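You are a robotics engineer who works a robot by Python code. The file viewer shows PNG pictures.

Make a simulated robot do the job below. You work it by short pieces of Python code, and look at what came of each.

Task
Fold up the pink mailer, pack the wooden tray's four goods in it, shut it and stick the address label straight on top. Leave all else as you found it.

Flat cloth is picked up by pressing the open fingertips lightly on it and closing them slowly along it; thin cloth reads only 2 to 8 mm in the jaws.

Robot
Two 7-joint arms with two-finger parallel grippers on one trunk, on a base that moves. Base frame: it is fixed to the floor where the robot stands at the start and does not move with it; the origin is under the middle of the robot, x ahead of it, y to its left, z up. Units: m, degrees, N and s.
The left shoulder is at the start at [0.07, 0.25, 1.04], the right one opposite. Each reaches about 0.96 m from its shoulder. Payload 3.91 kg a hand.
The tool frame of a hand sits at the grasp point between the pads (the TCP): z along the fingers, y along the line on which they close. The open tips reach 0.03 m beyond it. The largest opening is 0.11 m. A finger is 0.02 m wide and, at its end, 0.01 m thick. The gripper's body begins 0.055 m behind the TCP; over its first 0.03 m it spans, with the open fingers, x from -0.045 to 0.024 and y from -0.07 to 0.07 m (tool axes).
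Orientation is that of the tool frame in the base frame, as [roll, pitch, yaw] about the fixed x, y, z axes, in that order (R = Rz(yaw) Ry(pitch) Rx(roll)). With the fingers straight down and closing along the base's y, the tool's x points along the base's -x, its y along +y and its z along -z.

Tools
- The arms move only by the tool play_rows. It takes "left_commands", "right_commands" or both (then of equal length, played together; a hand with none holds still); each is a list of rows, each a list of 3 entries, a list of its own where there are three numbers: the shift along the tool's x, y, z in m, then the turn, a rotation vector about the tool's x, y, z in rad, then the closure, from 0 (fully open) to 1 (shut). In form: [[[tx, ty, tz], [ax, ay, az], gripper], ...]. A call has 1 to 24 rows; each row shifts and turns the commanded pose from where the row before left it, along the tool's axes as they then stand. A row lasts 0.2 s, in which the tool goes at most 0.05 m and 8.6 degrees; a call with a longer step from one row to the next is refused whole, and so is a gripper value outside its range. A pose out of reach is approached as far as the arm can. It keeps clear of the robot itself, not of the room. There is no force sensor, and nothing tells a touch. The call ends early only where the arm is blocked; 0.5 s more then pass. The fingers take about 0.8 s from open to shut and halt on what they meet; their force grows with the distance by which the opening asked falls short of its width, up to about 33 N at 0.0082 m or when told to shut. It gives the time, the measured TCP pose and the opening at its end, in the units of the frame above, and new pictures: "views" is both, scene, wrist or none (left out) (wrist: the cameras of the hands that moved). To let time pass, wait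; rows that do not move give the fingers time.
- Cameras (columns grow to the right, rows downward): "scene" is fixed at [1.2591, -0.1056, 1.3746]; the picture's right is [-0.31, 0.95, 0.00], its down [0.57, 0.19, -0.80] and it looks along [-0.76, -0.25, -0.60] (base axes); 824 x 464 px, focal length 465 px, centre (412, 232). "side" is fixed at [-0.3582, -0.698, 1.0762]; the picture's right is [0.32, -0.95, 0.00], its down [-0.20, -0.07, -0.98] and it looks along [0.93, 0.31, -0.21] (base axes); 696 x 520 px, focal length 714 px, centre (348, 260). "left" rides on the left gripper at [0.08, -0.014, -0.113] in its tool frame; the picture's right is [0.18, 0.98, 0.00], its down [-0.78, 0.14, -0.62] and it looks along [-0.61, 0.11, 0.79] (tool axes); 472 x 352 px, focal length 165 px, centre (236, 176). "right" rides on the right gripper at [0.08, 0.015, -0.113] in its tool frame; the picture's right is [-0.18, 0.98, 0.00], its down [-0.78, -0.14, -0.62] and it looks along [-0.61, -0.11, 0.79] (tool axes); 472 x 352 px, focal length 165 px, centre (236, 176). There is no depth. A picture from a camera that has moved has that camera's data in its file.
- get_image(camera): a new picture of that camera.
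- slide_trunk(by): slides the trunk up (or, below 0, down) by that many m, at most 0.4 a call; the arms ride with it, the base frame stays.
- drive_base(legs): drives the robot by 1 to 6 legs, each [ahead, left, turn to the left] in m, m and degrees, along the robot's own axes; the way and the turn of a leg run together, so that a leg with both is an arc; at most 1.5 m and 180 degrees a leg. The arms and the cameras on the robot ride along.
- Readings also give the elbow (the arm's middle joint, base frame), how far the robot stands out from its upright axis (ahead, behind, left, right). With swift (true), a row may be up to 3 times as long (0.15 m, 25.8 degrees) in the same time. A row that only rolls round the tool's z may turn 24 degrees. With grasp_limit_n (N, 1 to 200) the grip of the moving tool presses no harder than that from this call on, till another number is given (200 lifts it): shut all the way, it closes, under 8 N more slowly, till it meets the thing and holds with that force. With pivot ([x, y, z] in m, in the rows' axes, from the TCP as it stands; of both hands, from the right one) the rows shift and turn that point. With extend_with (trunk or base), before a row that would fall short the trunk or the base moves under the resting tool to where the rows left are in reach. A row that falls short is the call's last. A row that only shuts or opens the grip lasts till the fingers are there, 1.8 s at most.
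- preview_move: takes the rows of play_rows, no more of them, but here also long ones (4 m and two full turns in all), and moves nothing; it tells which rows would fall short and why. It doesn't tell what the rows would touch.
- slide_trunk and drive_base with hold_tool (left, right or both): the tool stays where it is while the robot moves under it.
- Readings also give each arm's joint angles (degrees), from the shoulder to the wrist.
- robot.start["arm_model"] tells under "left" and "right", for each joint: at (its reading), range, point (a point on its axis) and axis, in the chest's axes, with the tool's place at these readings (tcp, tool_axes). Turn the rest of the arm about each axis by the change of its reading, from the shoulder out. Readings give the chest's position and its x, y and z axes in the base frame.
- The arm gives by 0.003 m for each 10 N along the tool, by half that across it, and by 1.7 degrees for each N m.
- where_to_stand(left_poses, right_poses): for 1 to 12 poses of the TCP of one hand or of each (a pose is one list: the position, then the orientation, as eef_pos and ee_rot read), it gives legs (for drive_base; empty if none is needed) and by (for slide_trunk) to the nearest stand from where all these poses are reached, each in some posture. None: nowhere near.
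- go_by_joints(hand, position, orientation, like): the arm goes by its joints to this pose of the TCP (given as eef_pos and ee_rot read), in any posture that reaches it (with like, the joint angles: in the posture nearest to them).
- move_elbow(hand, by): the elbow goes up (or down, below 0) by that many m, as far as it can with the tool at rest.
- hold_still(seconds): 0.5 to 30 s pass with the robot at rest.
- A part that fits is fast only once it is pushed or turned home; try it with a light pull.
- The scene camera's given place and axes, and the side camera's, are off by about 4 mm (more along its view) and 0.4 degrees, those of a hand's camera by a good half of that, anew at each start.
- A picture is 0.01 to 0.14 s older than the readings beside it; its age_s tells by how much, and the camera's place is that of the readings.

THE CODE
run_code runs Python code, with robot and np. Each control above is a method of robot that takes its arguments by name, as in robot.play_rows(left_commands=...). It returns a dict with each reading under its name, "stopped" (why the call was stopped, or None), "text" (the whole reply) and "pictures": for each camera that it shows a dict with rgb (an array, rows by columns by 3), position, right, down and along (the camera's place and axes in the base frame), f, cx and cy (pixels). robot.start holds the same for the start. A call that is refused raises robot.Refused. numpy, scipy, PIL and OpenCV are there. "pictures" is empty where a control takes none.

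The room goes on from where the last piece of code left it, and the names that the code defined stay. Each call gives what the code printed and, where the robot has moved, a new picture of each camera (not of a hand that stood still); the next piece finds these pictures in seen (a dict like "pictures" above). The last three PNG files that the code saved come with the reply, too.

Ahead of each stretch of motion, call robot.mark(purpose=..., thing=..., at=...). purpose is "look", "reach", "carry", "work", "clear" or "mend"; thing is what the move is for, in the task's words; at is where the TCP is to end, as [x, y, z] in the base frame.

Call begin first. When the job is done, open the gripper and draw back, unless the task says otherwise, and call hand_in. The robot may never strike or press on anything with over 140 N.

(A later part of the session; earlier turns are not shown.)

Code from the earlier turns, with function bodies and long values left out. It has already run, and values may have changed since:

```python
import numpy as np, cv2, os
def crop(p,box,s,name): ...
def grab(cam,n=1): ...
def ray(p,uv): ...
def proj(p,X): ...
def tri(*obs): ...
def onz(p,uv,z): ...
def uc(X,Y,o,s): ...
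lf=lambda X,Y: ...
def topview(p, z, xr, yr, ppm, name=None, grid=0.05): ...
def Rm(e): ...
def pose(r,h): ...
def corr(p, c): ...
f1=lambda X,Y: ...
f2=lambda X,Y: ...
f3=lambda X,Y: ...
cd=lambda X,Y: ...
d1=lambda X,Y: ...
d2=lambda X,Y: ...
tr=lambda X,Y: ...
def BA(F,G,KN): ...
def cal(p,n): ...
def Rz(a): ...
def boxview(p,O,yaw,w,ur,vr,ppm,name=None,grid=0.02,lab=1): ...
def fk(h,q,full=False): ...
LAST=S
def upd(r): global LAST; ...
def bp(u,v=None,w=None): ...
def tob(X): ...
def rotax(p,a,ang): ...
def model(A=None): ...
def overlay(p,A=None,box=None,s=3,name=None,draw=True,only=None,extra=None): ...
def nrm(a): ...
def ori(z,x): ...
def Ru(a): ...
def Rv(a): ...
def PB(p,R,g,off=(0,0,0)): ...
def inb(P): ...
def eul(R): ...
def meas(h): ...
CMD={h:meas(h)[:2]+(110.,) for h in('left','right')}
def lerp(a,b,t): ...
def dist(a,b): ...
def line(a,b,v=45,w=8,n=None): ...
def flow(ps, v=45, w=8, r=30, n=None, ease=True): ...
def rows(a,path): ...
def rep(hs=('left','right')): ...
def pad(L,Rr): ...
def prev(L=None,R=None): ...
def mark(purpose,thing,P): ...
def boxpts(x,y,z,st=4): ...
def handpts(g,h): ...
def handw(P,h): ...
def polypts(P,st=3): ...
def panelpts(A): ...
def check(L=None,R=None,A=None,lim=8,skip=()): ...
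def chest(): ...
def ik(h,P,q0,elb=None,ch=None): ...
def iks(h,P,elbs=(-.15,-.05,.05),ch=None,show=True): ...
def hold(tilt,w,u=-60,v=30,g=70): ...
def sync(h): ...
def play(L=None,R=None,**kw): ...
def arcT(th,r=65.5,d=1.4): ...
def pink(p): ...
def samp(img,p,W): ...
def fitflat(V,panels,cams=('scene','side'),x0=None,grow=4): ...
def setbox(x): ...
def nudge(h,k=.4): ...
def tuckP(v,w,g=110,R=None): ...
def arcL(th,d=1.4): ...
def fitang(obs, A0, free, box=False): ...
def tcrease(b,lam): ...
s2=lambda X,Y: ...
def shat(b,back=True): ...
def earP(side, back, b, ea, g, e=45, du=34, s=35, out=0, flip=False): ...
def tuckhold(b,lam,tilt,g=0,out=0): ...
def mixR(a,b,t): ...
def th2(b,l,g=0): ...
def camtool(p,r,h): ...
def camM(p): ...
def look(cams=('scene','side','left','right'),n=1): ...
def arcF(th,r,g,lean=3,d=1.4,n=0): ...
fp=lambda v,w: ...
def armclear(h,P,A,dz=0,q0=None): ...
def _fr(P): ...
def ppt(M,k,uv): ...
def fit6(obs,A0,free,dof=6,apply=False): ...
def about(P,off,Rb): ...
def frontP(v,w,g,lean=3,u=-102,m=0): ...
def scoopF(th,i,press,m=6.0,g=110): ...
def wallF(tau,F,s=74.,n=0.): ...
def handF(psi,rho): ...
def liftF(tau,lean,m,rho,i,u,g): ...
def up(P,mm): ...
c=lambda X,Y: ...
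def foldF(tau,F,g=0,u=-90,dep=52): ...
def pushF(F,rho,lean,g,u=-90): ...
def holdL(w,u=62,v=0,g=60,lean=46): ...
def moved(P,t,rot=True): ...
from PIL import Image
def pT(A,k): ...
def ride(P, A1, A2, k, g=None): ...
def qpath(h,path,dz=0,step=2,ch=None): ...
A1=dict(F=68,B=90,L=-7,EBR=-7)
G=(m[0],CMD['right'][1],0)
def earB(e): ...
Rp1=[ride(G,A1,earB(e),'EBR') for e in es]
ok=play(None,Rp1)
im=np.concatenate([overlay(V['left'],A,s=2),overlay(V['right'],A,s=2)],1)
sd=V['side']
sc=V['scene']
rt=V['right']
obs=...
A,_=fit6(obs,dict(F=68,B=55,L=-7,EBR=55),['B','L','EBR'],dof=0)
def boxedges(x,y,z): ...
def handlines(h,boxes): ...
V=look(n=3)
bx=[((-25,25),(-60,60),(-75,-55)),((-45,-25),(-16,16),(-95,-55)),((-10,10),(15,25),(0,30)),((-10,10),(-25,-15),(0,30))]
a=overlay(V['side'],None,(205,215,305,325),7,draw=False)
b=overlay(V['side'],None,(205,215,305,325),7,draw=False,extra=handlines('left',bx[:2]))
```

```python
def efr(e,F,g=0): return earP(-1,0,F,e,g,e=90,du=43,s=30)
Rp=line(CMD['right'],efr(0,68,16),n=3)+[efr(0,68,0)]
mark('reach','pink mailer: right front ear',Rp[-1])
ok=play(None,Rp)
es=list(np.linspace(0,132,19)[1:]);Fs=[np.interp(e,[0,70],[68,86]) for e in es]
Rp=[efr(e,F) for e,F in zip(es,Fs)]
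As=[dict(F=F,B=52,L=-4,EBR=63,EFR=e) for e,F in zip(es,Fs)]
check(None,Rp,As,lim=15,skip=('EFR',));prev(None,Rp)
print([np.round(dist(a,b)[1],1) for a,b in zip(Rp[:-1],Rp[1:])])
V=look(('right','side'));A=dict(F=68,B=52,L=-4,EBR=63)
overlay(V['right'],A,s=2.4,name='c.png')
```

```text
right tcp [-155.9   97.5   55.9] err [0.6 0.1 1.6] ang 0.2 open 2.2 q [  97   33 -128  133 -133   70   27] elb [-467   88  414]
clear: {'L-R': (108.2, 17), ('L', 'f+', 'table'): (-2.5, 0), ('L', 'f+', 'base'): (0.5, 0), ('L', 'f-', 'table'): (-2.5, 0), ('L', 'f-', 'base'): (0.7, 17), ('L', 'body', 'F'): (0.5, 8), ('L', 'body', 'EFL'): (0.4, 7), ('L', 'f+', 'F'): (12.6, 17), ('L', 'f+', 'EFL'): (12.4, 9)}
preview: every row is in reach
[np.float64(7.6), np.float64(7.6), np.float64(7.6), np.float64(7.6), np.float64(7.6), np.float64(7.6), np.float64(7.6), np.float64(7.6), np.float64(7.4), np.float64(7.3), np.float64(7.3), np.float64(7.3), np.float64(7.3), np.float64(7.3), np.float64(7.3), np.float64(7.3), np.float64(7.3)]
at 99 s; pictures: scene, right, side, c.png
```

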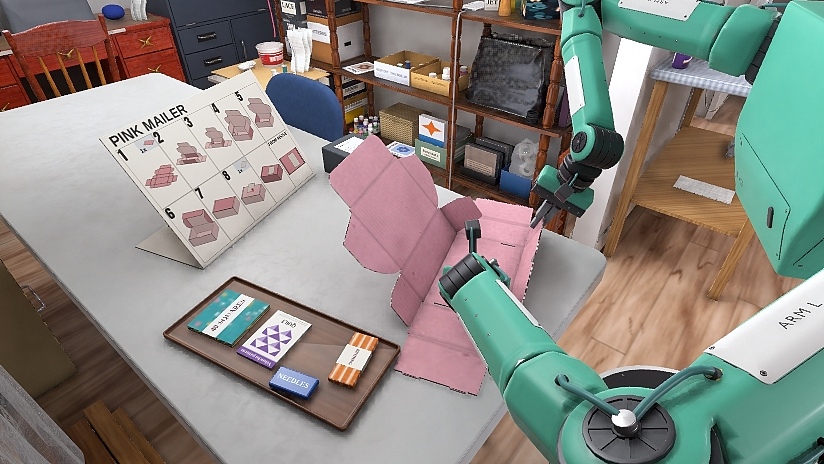

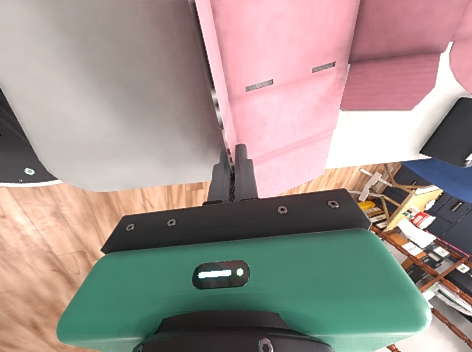

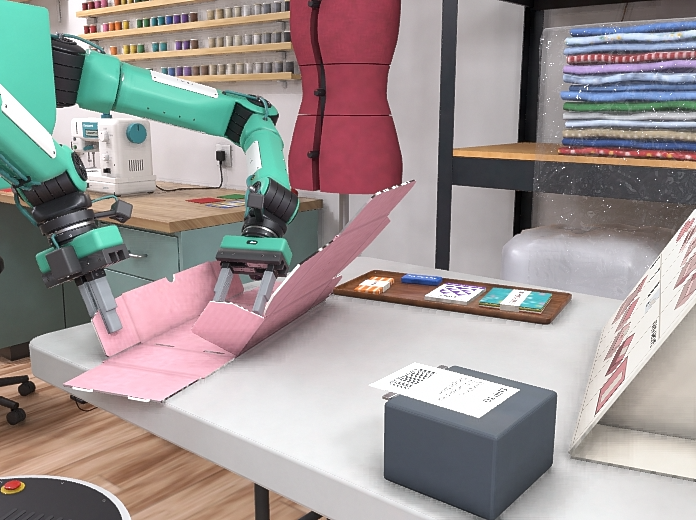

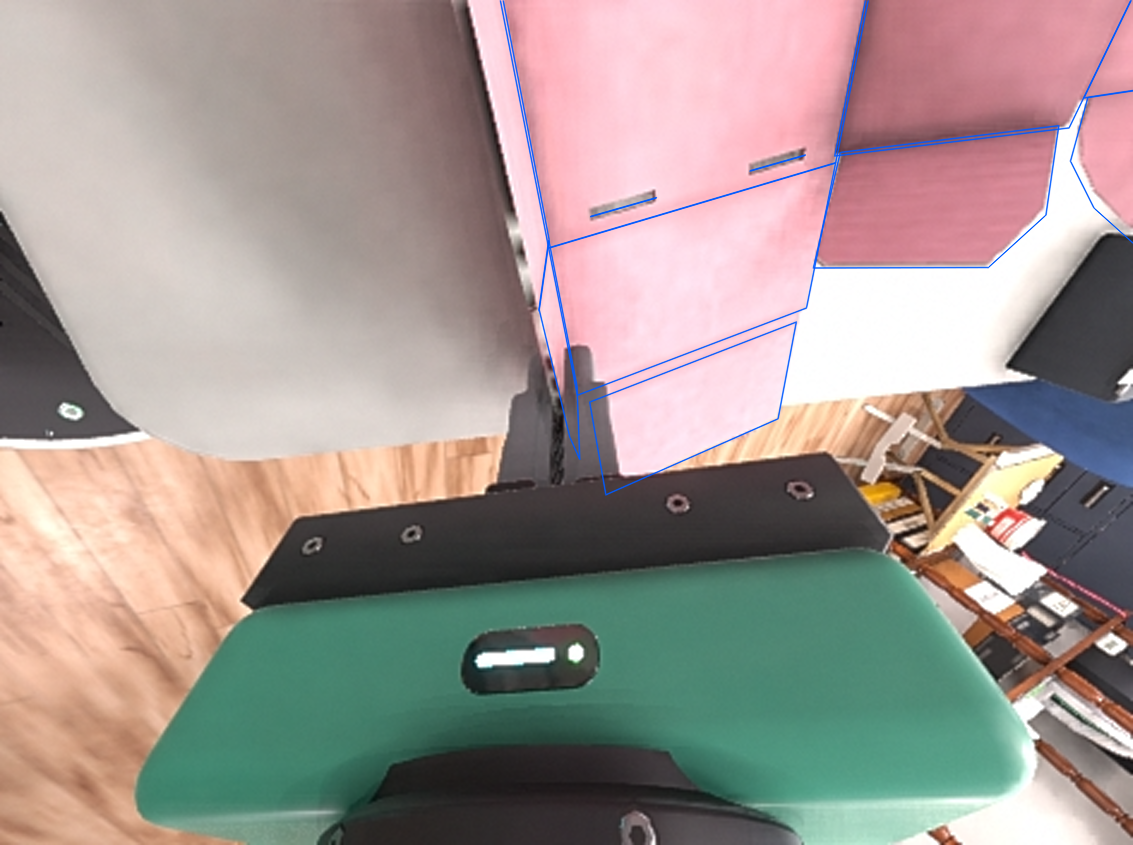

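```python
Fs=[np.interp(e,[0,70],[68,76]) for e in es]
Rp=[efr(e,F) for e,F in zip(es,Fs)]
Rp=[efr(3,68.3)]+Rp
mark('work','pink mailer: right front ear',Rp[-1])
play(None,Rp)
V=look();A=dict(F=76,B=52,L=-4,EBR=63,EFR=132)
overlay(V['scene'],A,(300,100,600,400),3.2,'a.png')
overlay(V['side'],A,(40,120,440,420),2.7,'b.png')
im=np.concatenate([overlay(V['left'],A,s=2),overlay(V['right'],A,s=2)],1);Image.fromarray(im).save('c.png')
rep()
```

```text
right tcp [-83.   60.6  65.6] err [1.7 2.1 1. ] ang 0.4 open 2.3 q [ 105   19 -129  120 -111   58 -110] elb [-377   70  471]
left tcp [68.3 18.8 29. ] err [1.4 1.7 6. ] ang 0.9 open 59.4 q [  72   45 -101  104  -73   32  -51] elb [495 225 292]
right tcp [-83.   60.6  65.6] err [1.7 2.1 1. ] ang 0.4 open 2.3 q [ 105   19 -129  120 -111   58 -110] elb [-377   70  471]
at 103 s; pictures: scene, right, side, a.png, b.png, c.png
```

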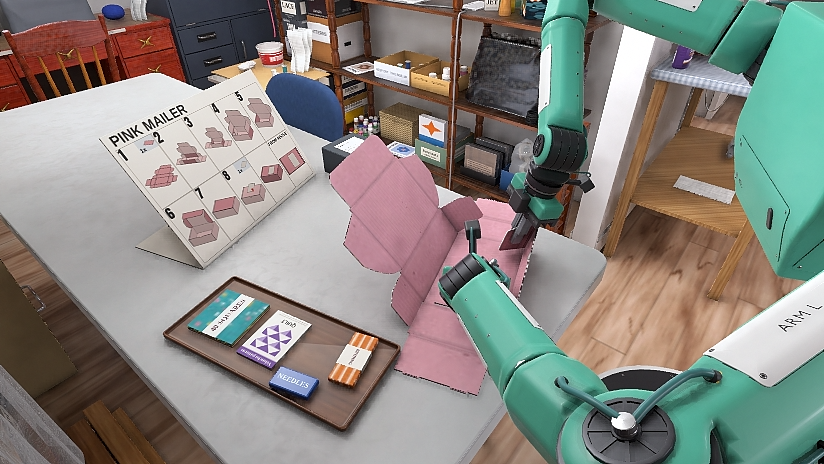

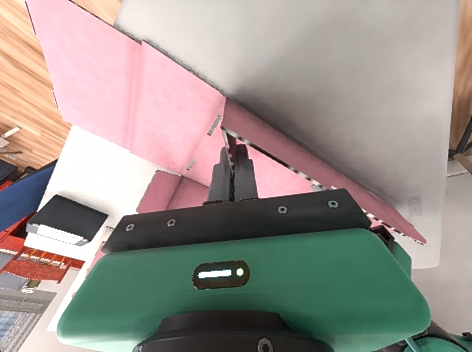

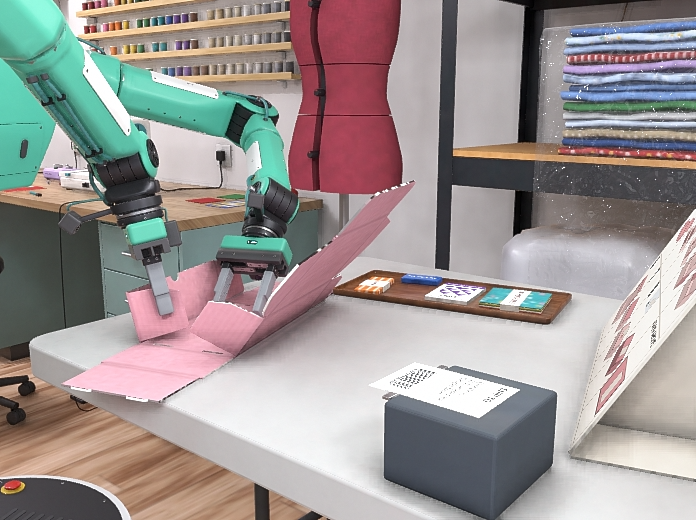

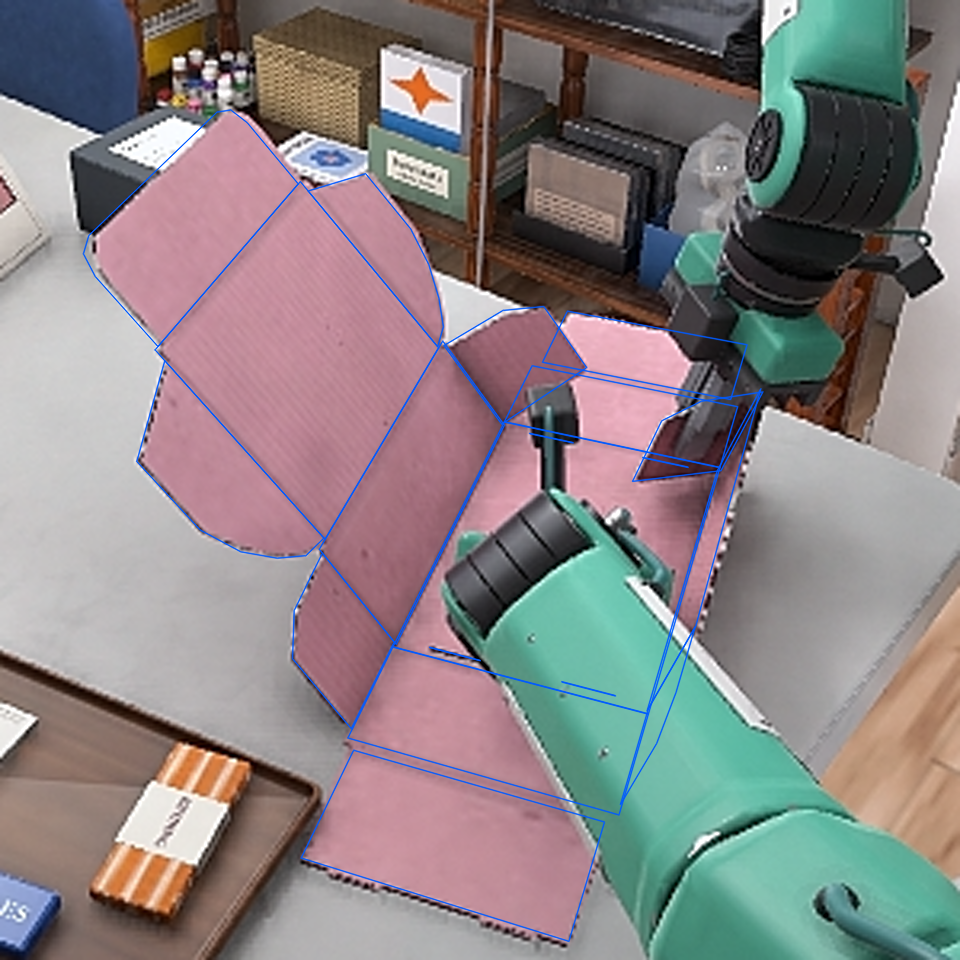

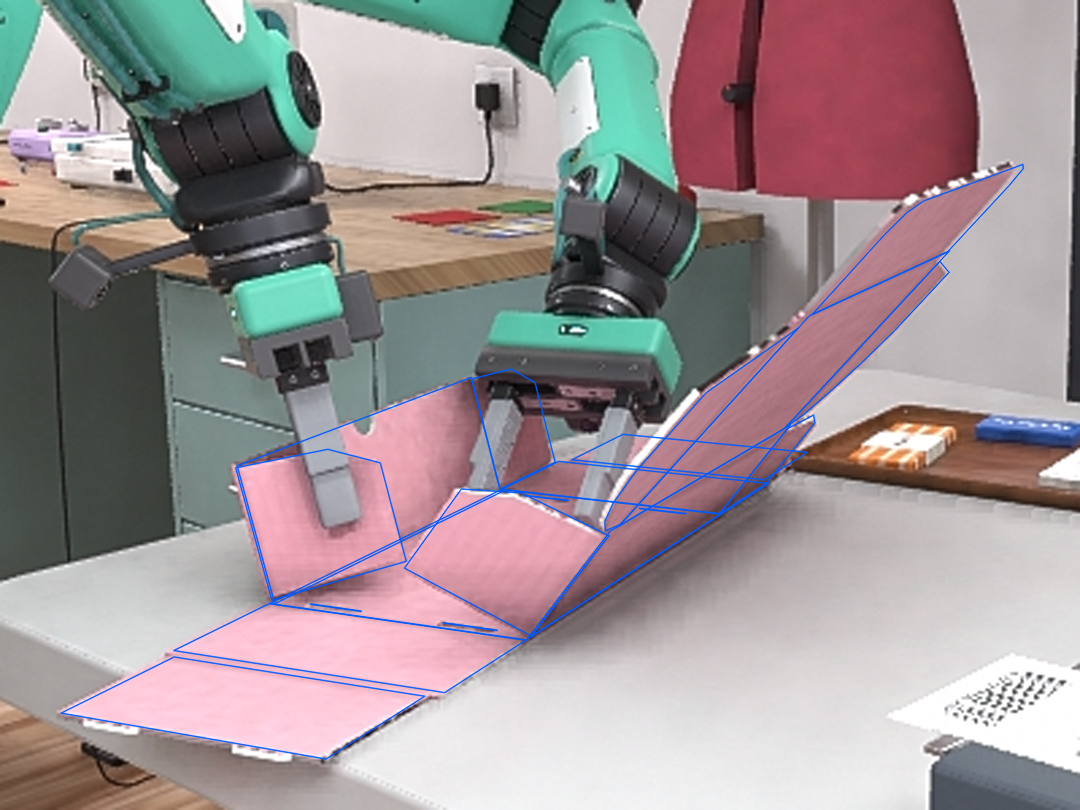

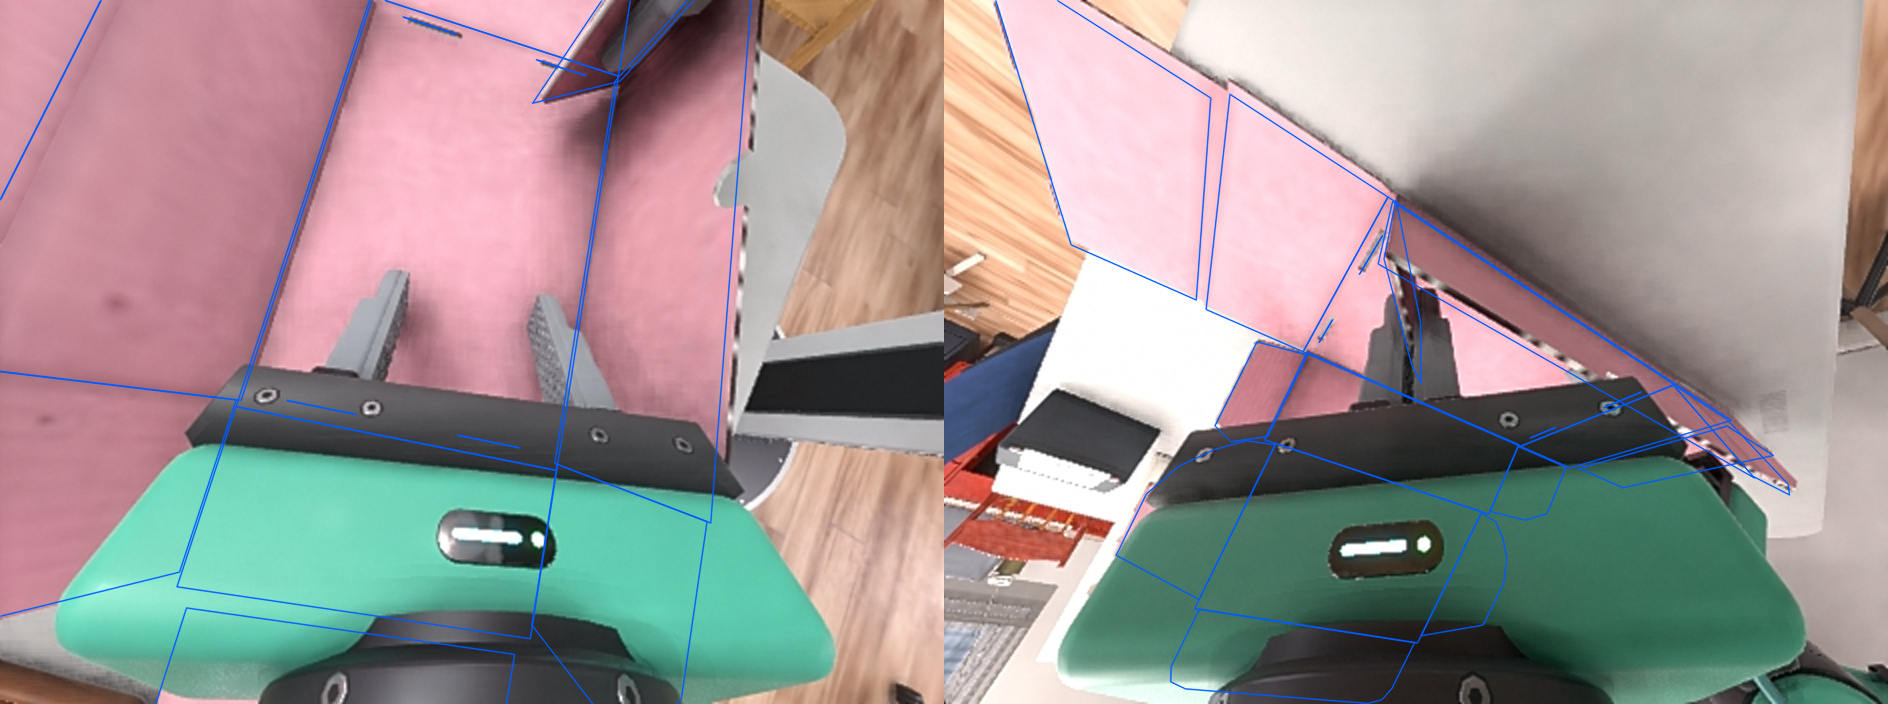

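```python
def efl(e,F,g=0,out=0): return earP(1,0,F,e,g,e=90,du=43,s=30,out=out)
Rp=[efr(e,76) for e in np.linspace(132,68,9)[1:]]
L0=CMD['left'];Pre=efl(0,85,30,out=58)
Lp=flow([L0,up(L0,45),up(lerp(L0,Pre,.55),58),Pre],w=8.4)
print(len(Lp))
n=len(Lp);Fs=[76]*8+list(np.interp(np.arange(n),[3,n-1],[76,87]))
Rp+=[efr(68,F) for F in Fs[8:]];Lp=[L0]*8+Lp
As=[dict(F=F-2,B=52,L=-4,EBR=63,EFR=68) for F in Fs]
check(Lp,Rp,As,lim=15,skip=('EFR','base'));prev(Lp,Rp)
```

```text
8
clear: {'L-R': (114.3, 0), ('L', 'f+', 'table'): (-2.5, 0), ('L', 'f-', 'table'): (-2.5, 0), ('L', 'body', 'F'): (7.1, 0), ('L', 'body', 'EFL'): (5.8, 0)}
preview: every row is in reach
at 103 s; pictures: scene, side
```

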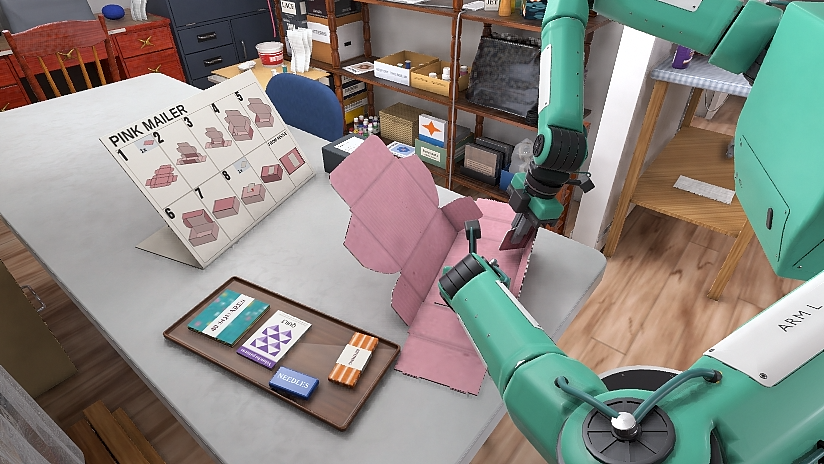

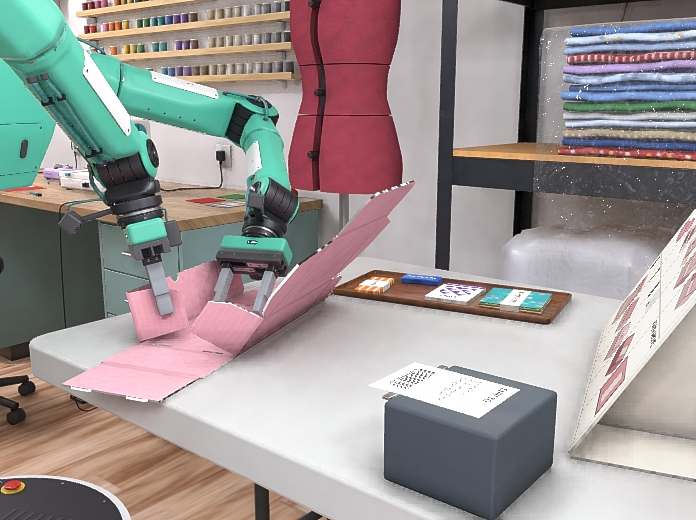

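```python
mark('reach','pink mailer: left front ear',Pre)
play(Lp,Rp)
V=look();A=dict(F=85,B=52,L=-4,EBR=63,EFR=68)
overlay(V['scene'],A,(300,100,600,400),3.2,'a.png')
overlay(V['side'],A,(40,120,440,420),2.7,'b.png')
im=np.concatenate([overlay(V['left'],A,s=2),overlay(V['right'],A,s=2)],1);Image.fromarray(im).save('c.png')
```

```text
left tcp [156.1  85.3 116.2] err [-0.4  0.  -0.1] ang 0.3 open 29.5 q [ 102   43 -117  125  -99   68  -12] elb [487 210 437]
right tcp [-129.7   38.7   62. ] err [-0.1  0.4  1.3] ang 0.3 open 2.3 q [  99   31 -122  115  -98   62  -68] elb [-456   86  430]
at 108 s; pictures: scene, right, left, side, a.png, b.png, c.png
```

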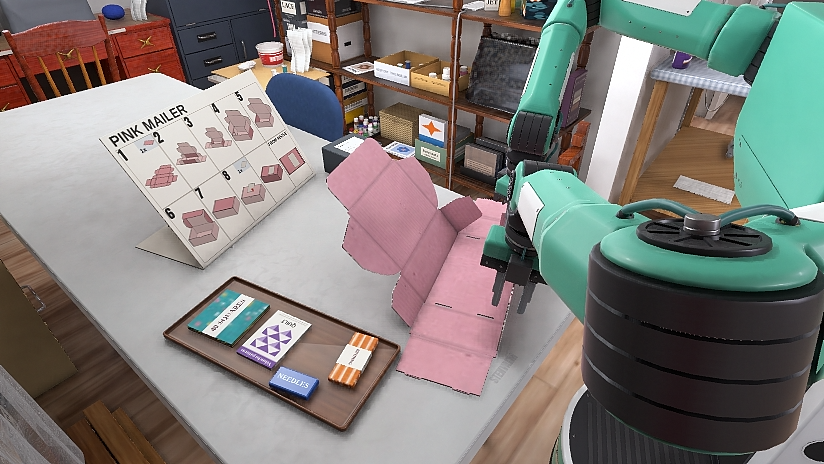

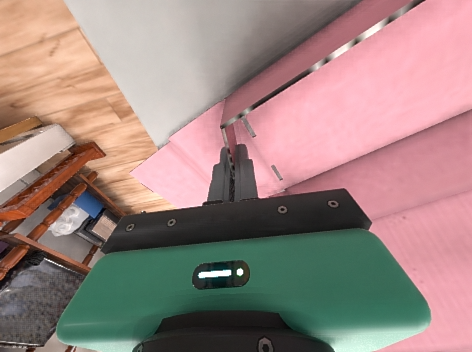

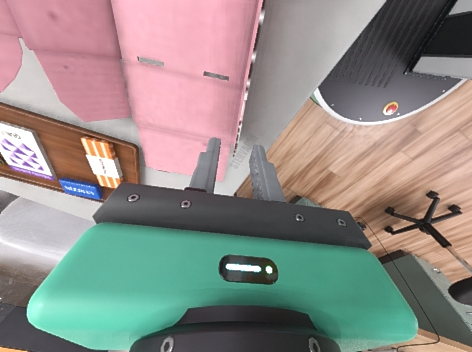

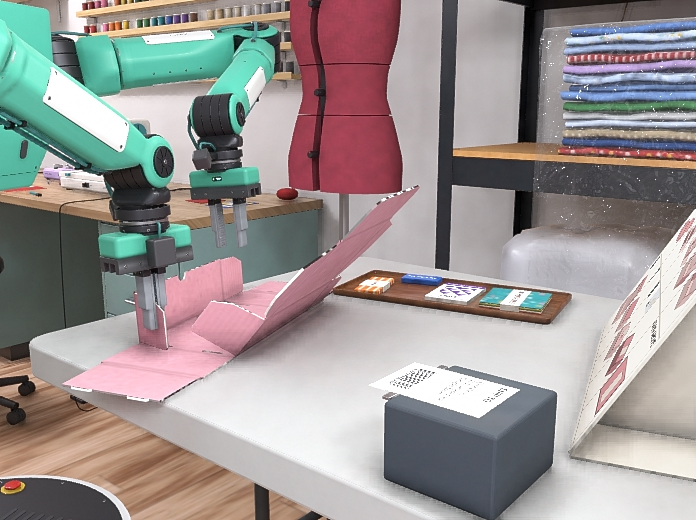

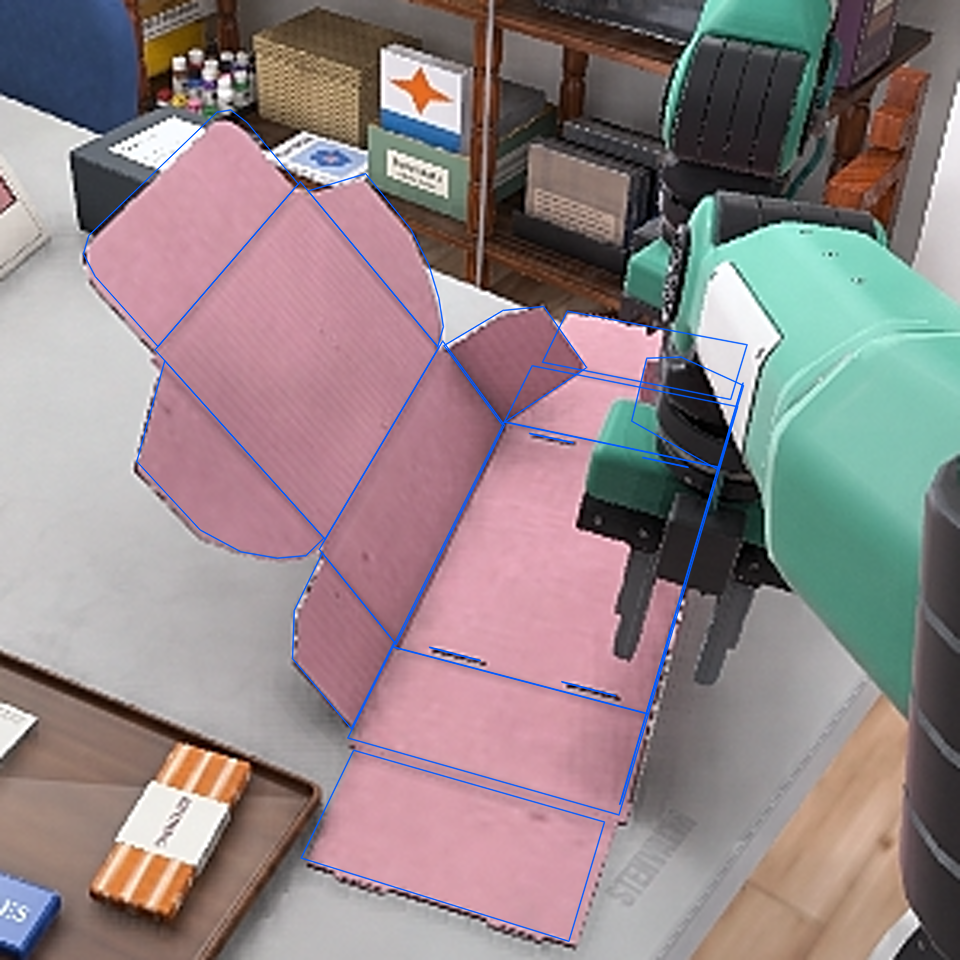

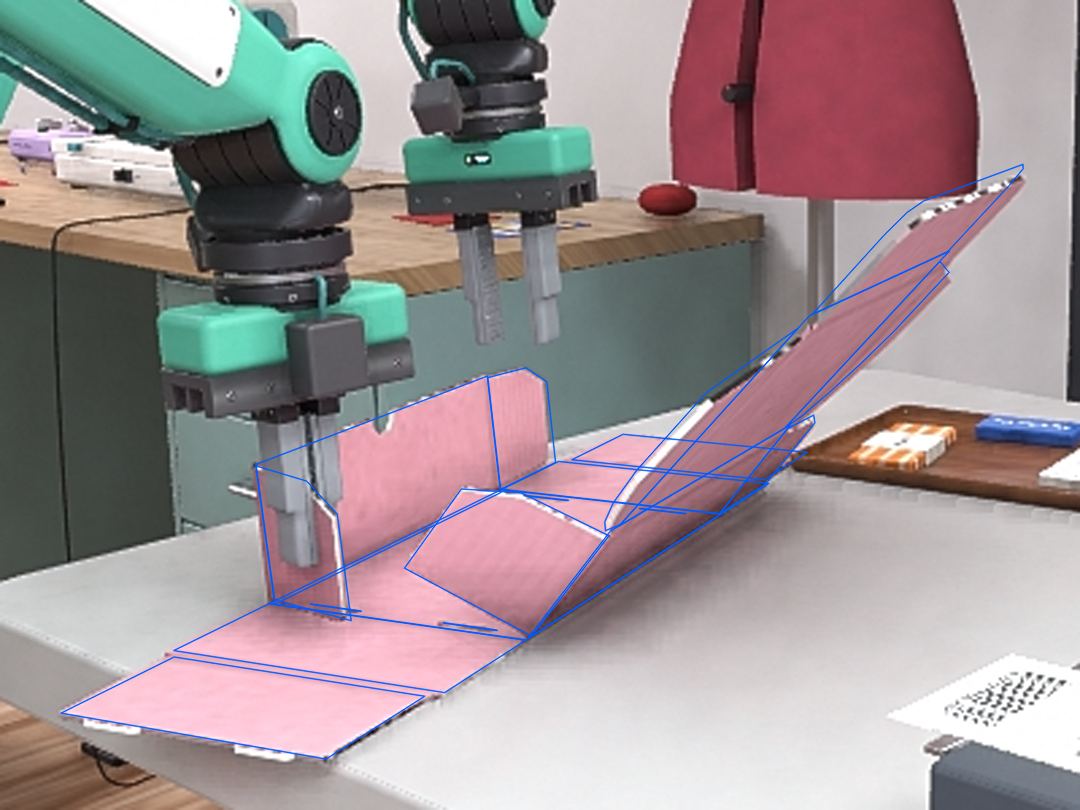

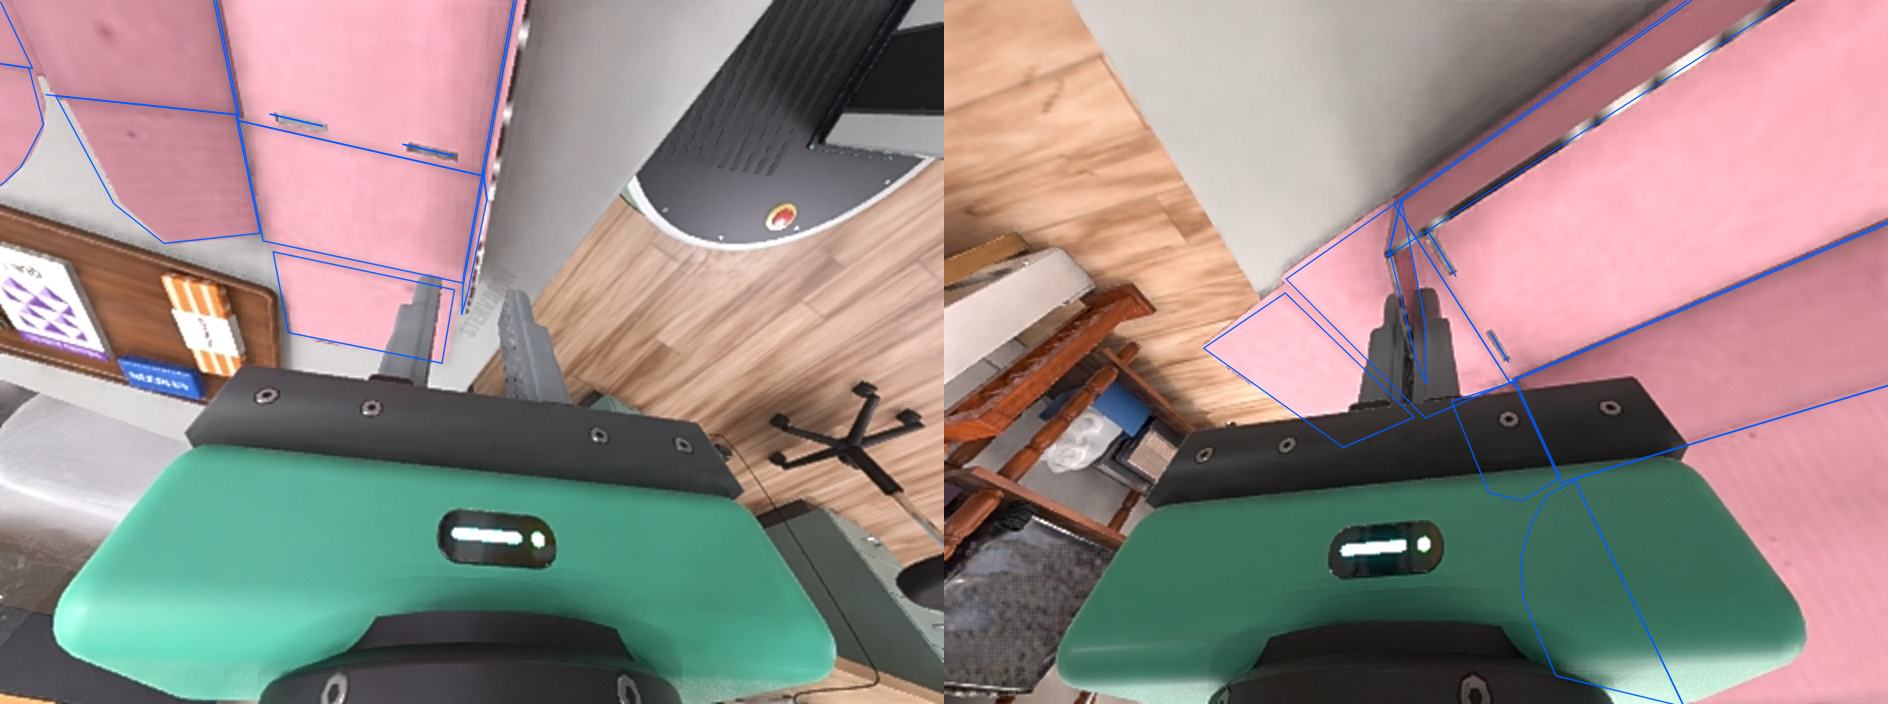

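```python
V=look(n=3)
x=fitflat(V,['IL','IR','OL','OR']);print(x)
crop(V['scene'],(160,270,410,440),6,'a.png')
crop(V['side'],(325,260,580,330),6,'b.png')
crop(V['left'],(0,95,160,215),8,'c.png')
```

```text
fit ('scene', 'side') [ 7.27  9.75 -4.77] med 0.028
[ 7.2723  9.7504 -4.7661]
at 108 s; pictures: a.png, b.png, c.png
```

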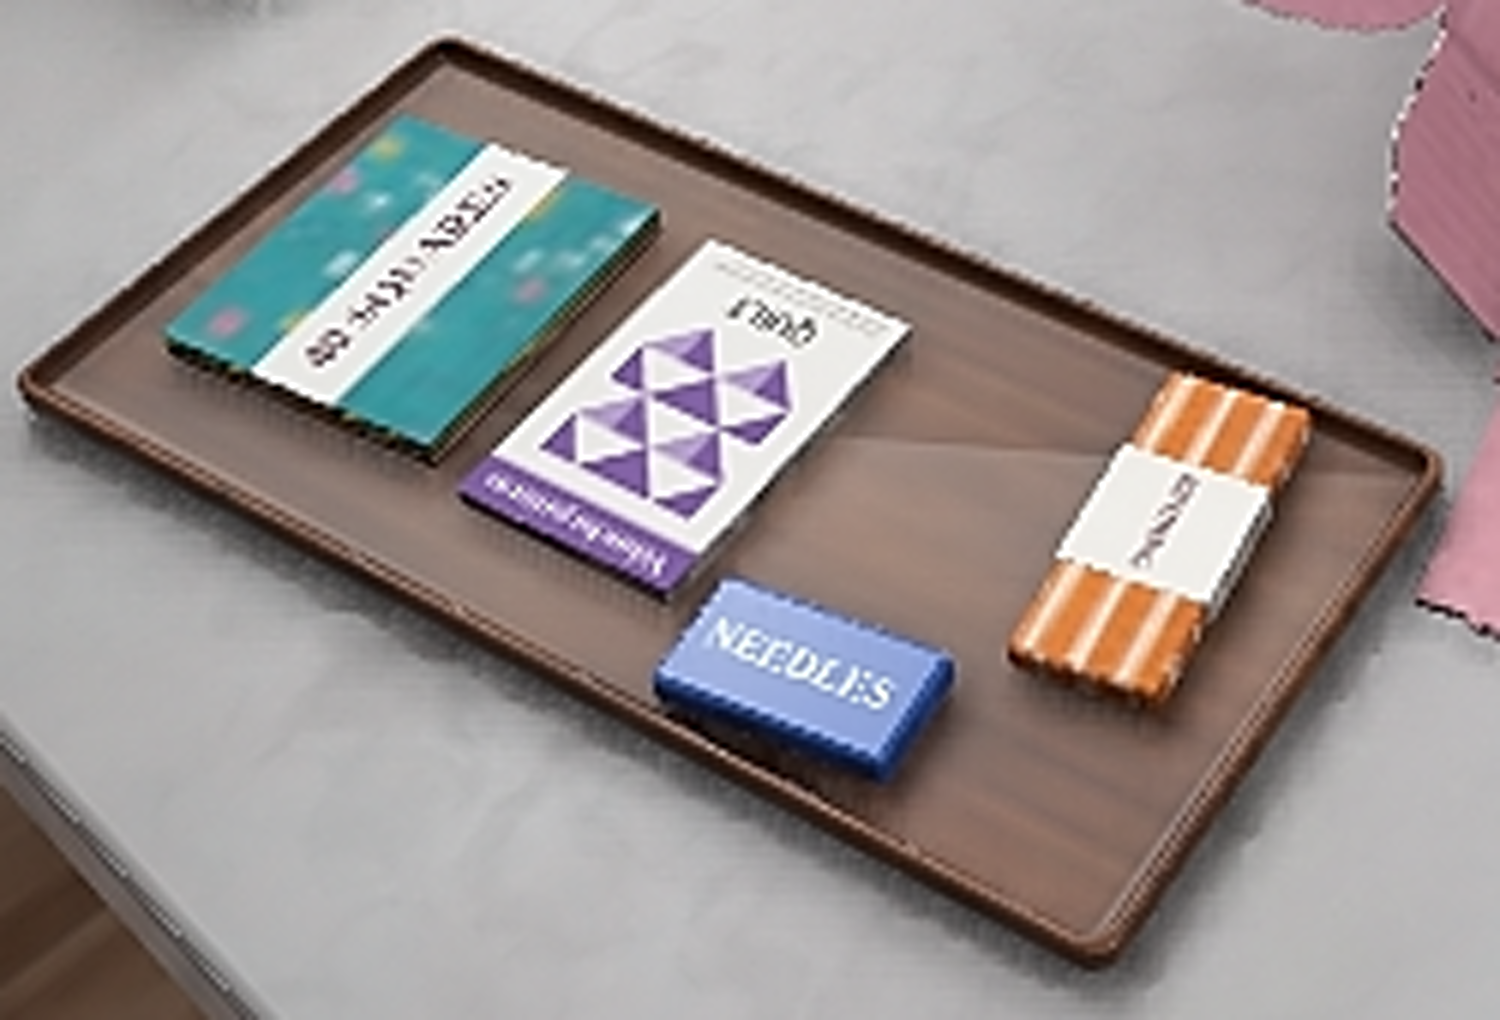

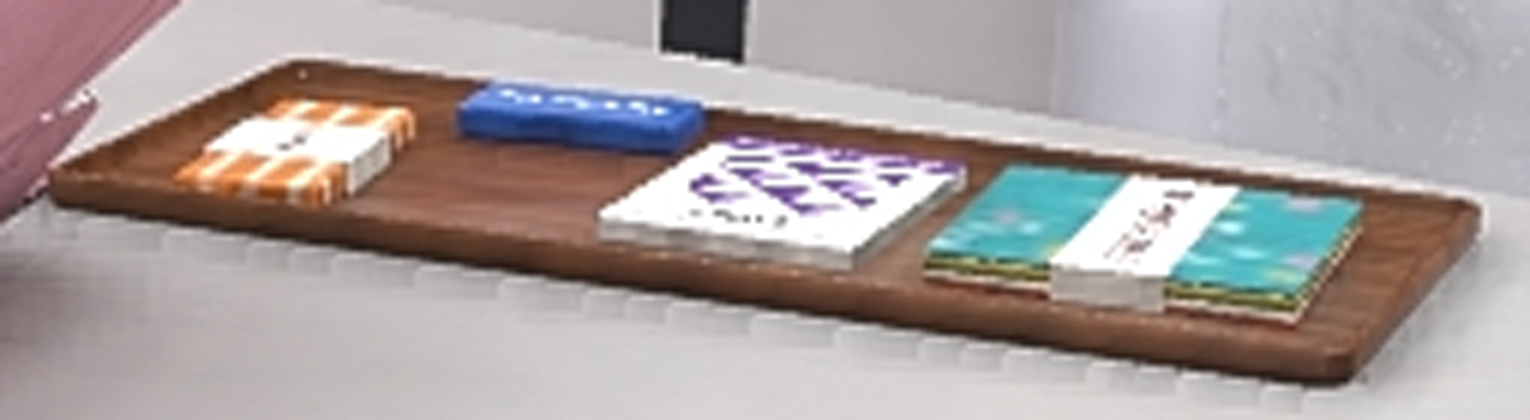

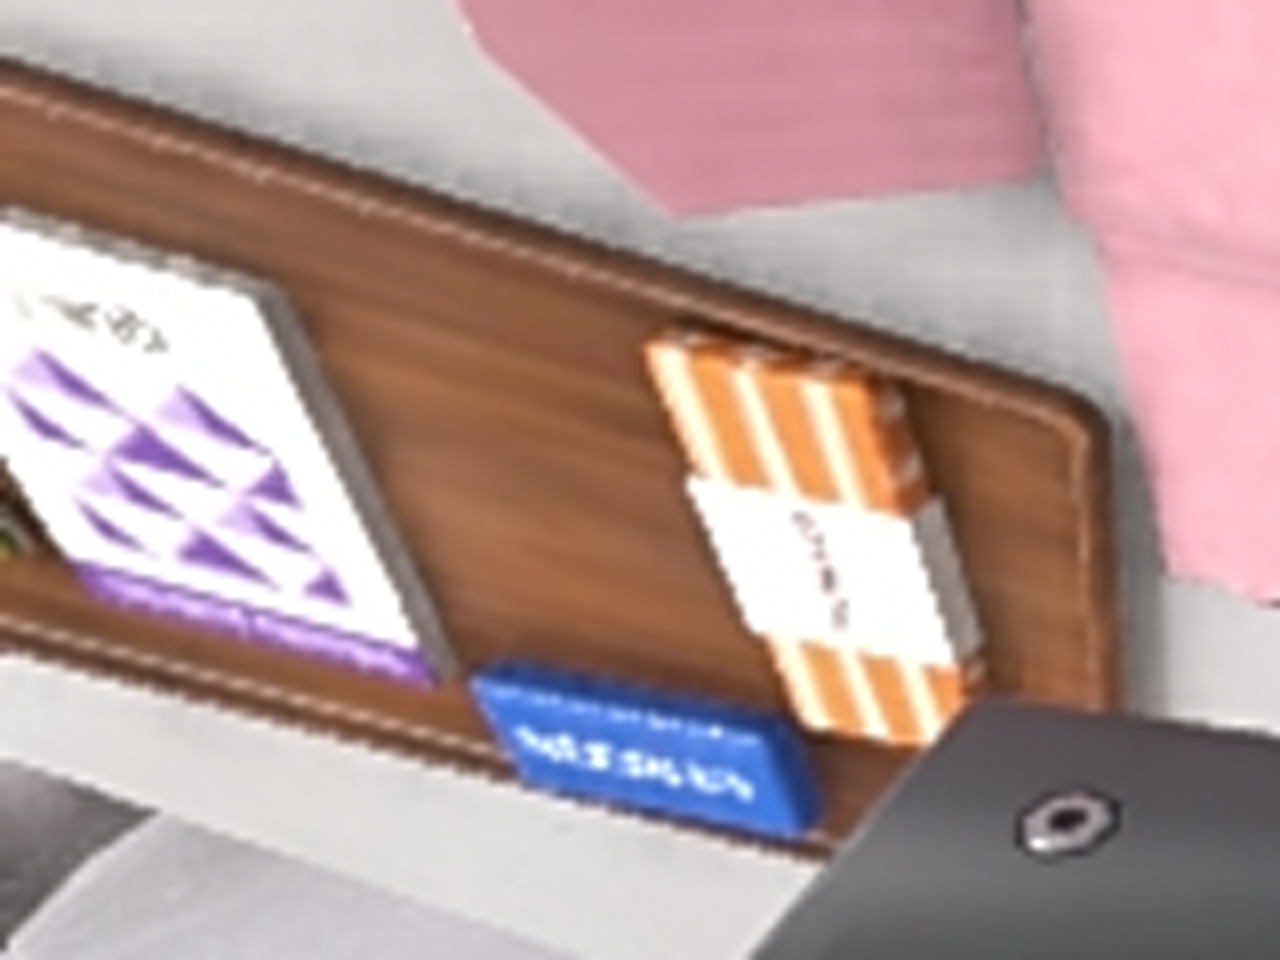

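```python
setbox(x)
sc=V['scene'];sd=V['side'];lf=V['left']
def T3(a,b,c=None):
    o=[(sc,uc(*a,(160,270),6)),(sd,uc(*b,(325,260),6))]
    r=tri(*o);X=r[0] if isinstance(r,tuple) else r
    if c: print('    left res',np.round(proj(lf,X)-uc(*c,(0,95),8),1))
    return X
GO={'teal':[T3((660,207),(925,250)),T3((405,113),(1302,290)),T3((165,333),(1362,200)),T3((433,445),(1008,165))],
'book':[T3((912,320),(598,212),(262,290)),T3((710,238),(853,250)),T3((457,492),(967,163),(95,600)),T3((668,590),(728,137),(438,688))],
'needles':[T3((945,655),(462,105),(775,745)),T3((728,578),(668,122),(480,688)),T3((657,672),(703,100),(525,785)),T3((882,762),(495,82),(800,835))],
'orange':[T3((1305,408),(178,175),(865,385)),T3((1172,373),(325,182),(645,345)),T3((1010,645),(412,110),(805,725)),T3((1160,690),(280,102))],
'tray':[T3((1440,462),(50,172),(1098,412)),T3((443,35),(1348,350)),T3((20,378),(1480,203)),T3((1103,950),(290,60))]}
for k,P in GO.items():
    P=np.array(P);GO[k]=P;print(k,np.round(P,4).tolist(),'c',np.round(P.mean(0),4),'sides',np.round([np.linalg.norm(P[i]-P[(i+1)%4])*1000 for i in range(4)],1))
```

```text
    left res [-2.3  0.9]
    left res [1.6 0.2]
    left res [ 0.2 -0.5]
    left res [-1.9 -0.2]
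    left res [-0.1  0.3]
    left res [ 0.4 -0.5]
    left res [0.4 0.2]
    left res [-0.8  0.6]
    left res [-0.7  1.8]
    left res [0.4 0. ]
    left res [-1.8  2.7]
teal [[0.7709, -0.5455, 0.7636], [0.7602, -0.6449, 0.7645], [0.8597, -0.655, 0.7645], [0.8706, -0.5553, 0.7639]] c [ 0.8154 -0.6002  0.7641] sides [100.  100.  100.3 100.2]
book [[0.787, -0.4515, 0.7619], [0.7754, -0.5256, 0.7608], [0.8805, -0.5419, 0.7608], [0.8907, -0.4689, 0.7604]] c [ 0.8334 -0.497   0.761 ] sides [ 75.  106.4  73.7 105.2]
needles [[0.8887, -0.3869, 0.7644], [0.8854, -0.4521, 0.7652], [0.9164, -0.4557, 0.7648], [0.9216, -0.3883, 0.7642]] c [ 0.903  -0.4207  0.7647] sides [65.3 31.2 67.6 33. ]
orange [[0.7834, -0.329, 0.7633], [0.7843, -0.3712, 0.7643], [0.8803, -0.3729, 0.7636], [0.8803, -0.3307, 0.7628]] c [ 0.8321 -0.3509  0.7635] sides [42.2 96.1 42.3 96.9]
tray [[0.7872, -0.2879, 0.7597], [0.7219, -0.6588, 0.7606], [0.884, -0.6868, 0.7603], [0.948, -0.3146, 0.7601]] c [ 0.8353 -0.487   0.7602] sides [376.6 164.4 377.6 163. ]
at 108 s; pictures: none, as the robot has not moved
```

```python
Lp=line(CMD['left'],efl(0,85.5,14),n=3)+[efl(0,85.5,0)]
mark('reach','pink mailer: left front ear',Lp[-1])
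Lf=[efl(e,85.5) for e in [3]+list(np.linspace(0,132,17)[1:])]
As=[dict(F=85.5,B=50,L=-4,EBR=63,EFR=68,EFL=e) for e in [3]+list(np.linspace(0,132,17)[1:])]
check(Lf,None,As,lim=15,skip=('EFR','EFL'));prev(Lp+Lf,None)
if play(Lp,None) and LAST['left_opening']>.001:
    mark('work','pink mailer: left front ear',Lf[-1])
    play(Lf,None)
V=look();A=As[-1];rep()
overlay(V['scene'],A,(300,100,600,400),3.2,'a.png')
overlay(V['side'],A,(40,120,440,420),2.7,'b.png')
im=np.concatenate([overlay(V['left'],A,s=2),overlay(V['right'],A,s=2)],1);Image.fromarray(im).save('c.png')
```

```text
clear: {'L-R': (93.9, 15)}
preview: every row is in reach
left tcp [156.2  80.3  59.3] err [-0.3  0.6  0.8] ang 0.5 open 2.3 q [  97   41 -120  122 -104   65  -11] elb [480 193 406]
left tcp [82.6 49.1 60.4] err [-2.1  1.2 -0.6] ang 0.7 open 2.3 q [ 101   26 -124  114  -97   60 -139] elb [395 134 439]
left tcp [82.6 49.1 60.4] err [-2.1  1.2 -0.6] ang 0.7 open 2.3 q [ 101   26 -124  114  -97   60 -139] elb [395 134 439]
right tcp [-130.5   36.6   62.4] err [0.2 0.1 1.7] ang 0.9 open 2.3 q [  99   31 -122  116  -99   62  -68] elb [-459   87  429]
at 113 s; pictures: scene, left, side, a.png, b.png, c.png
```

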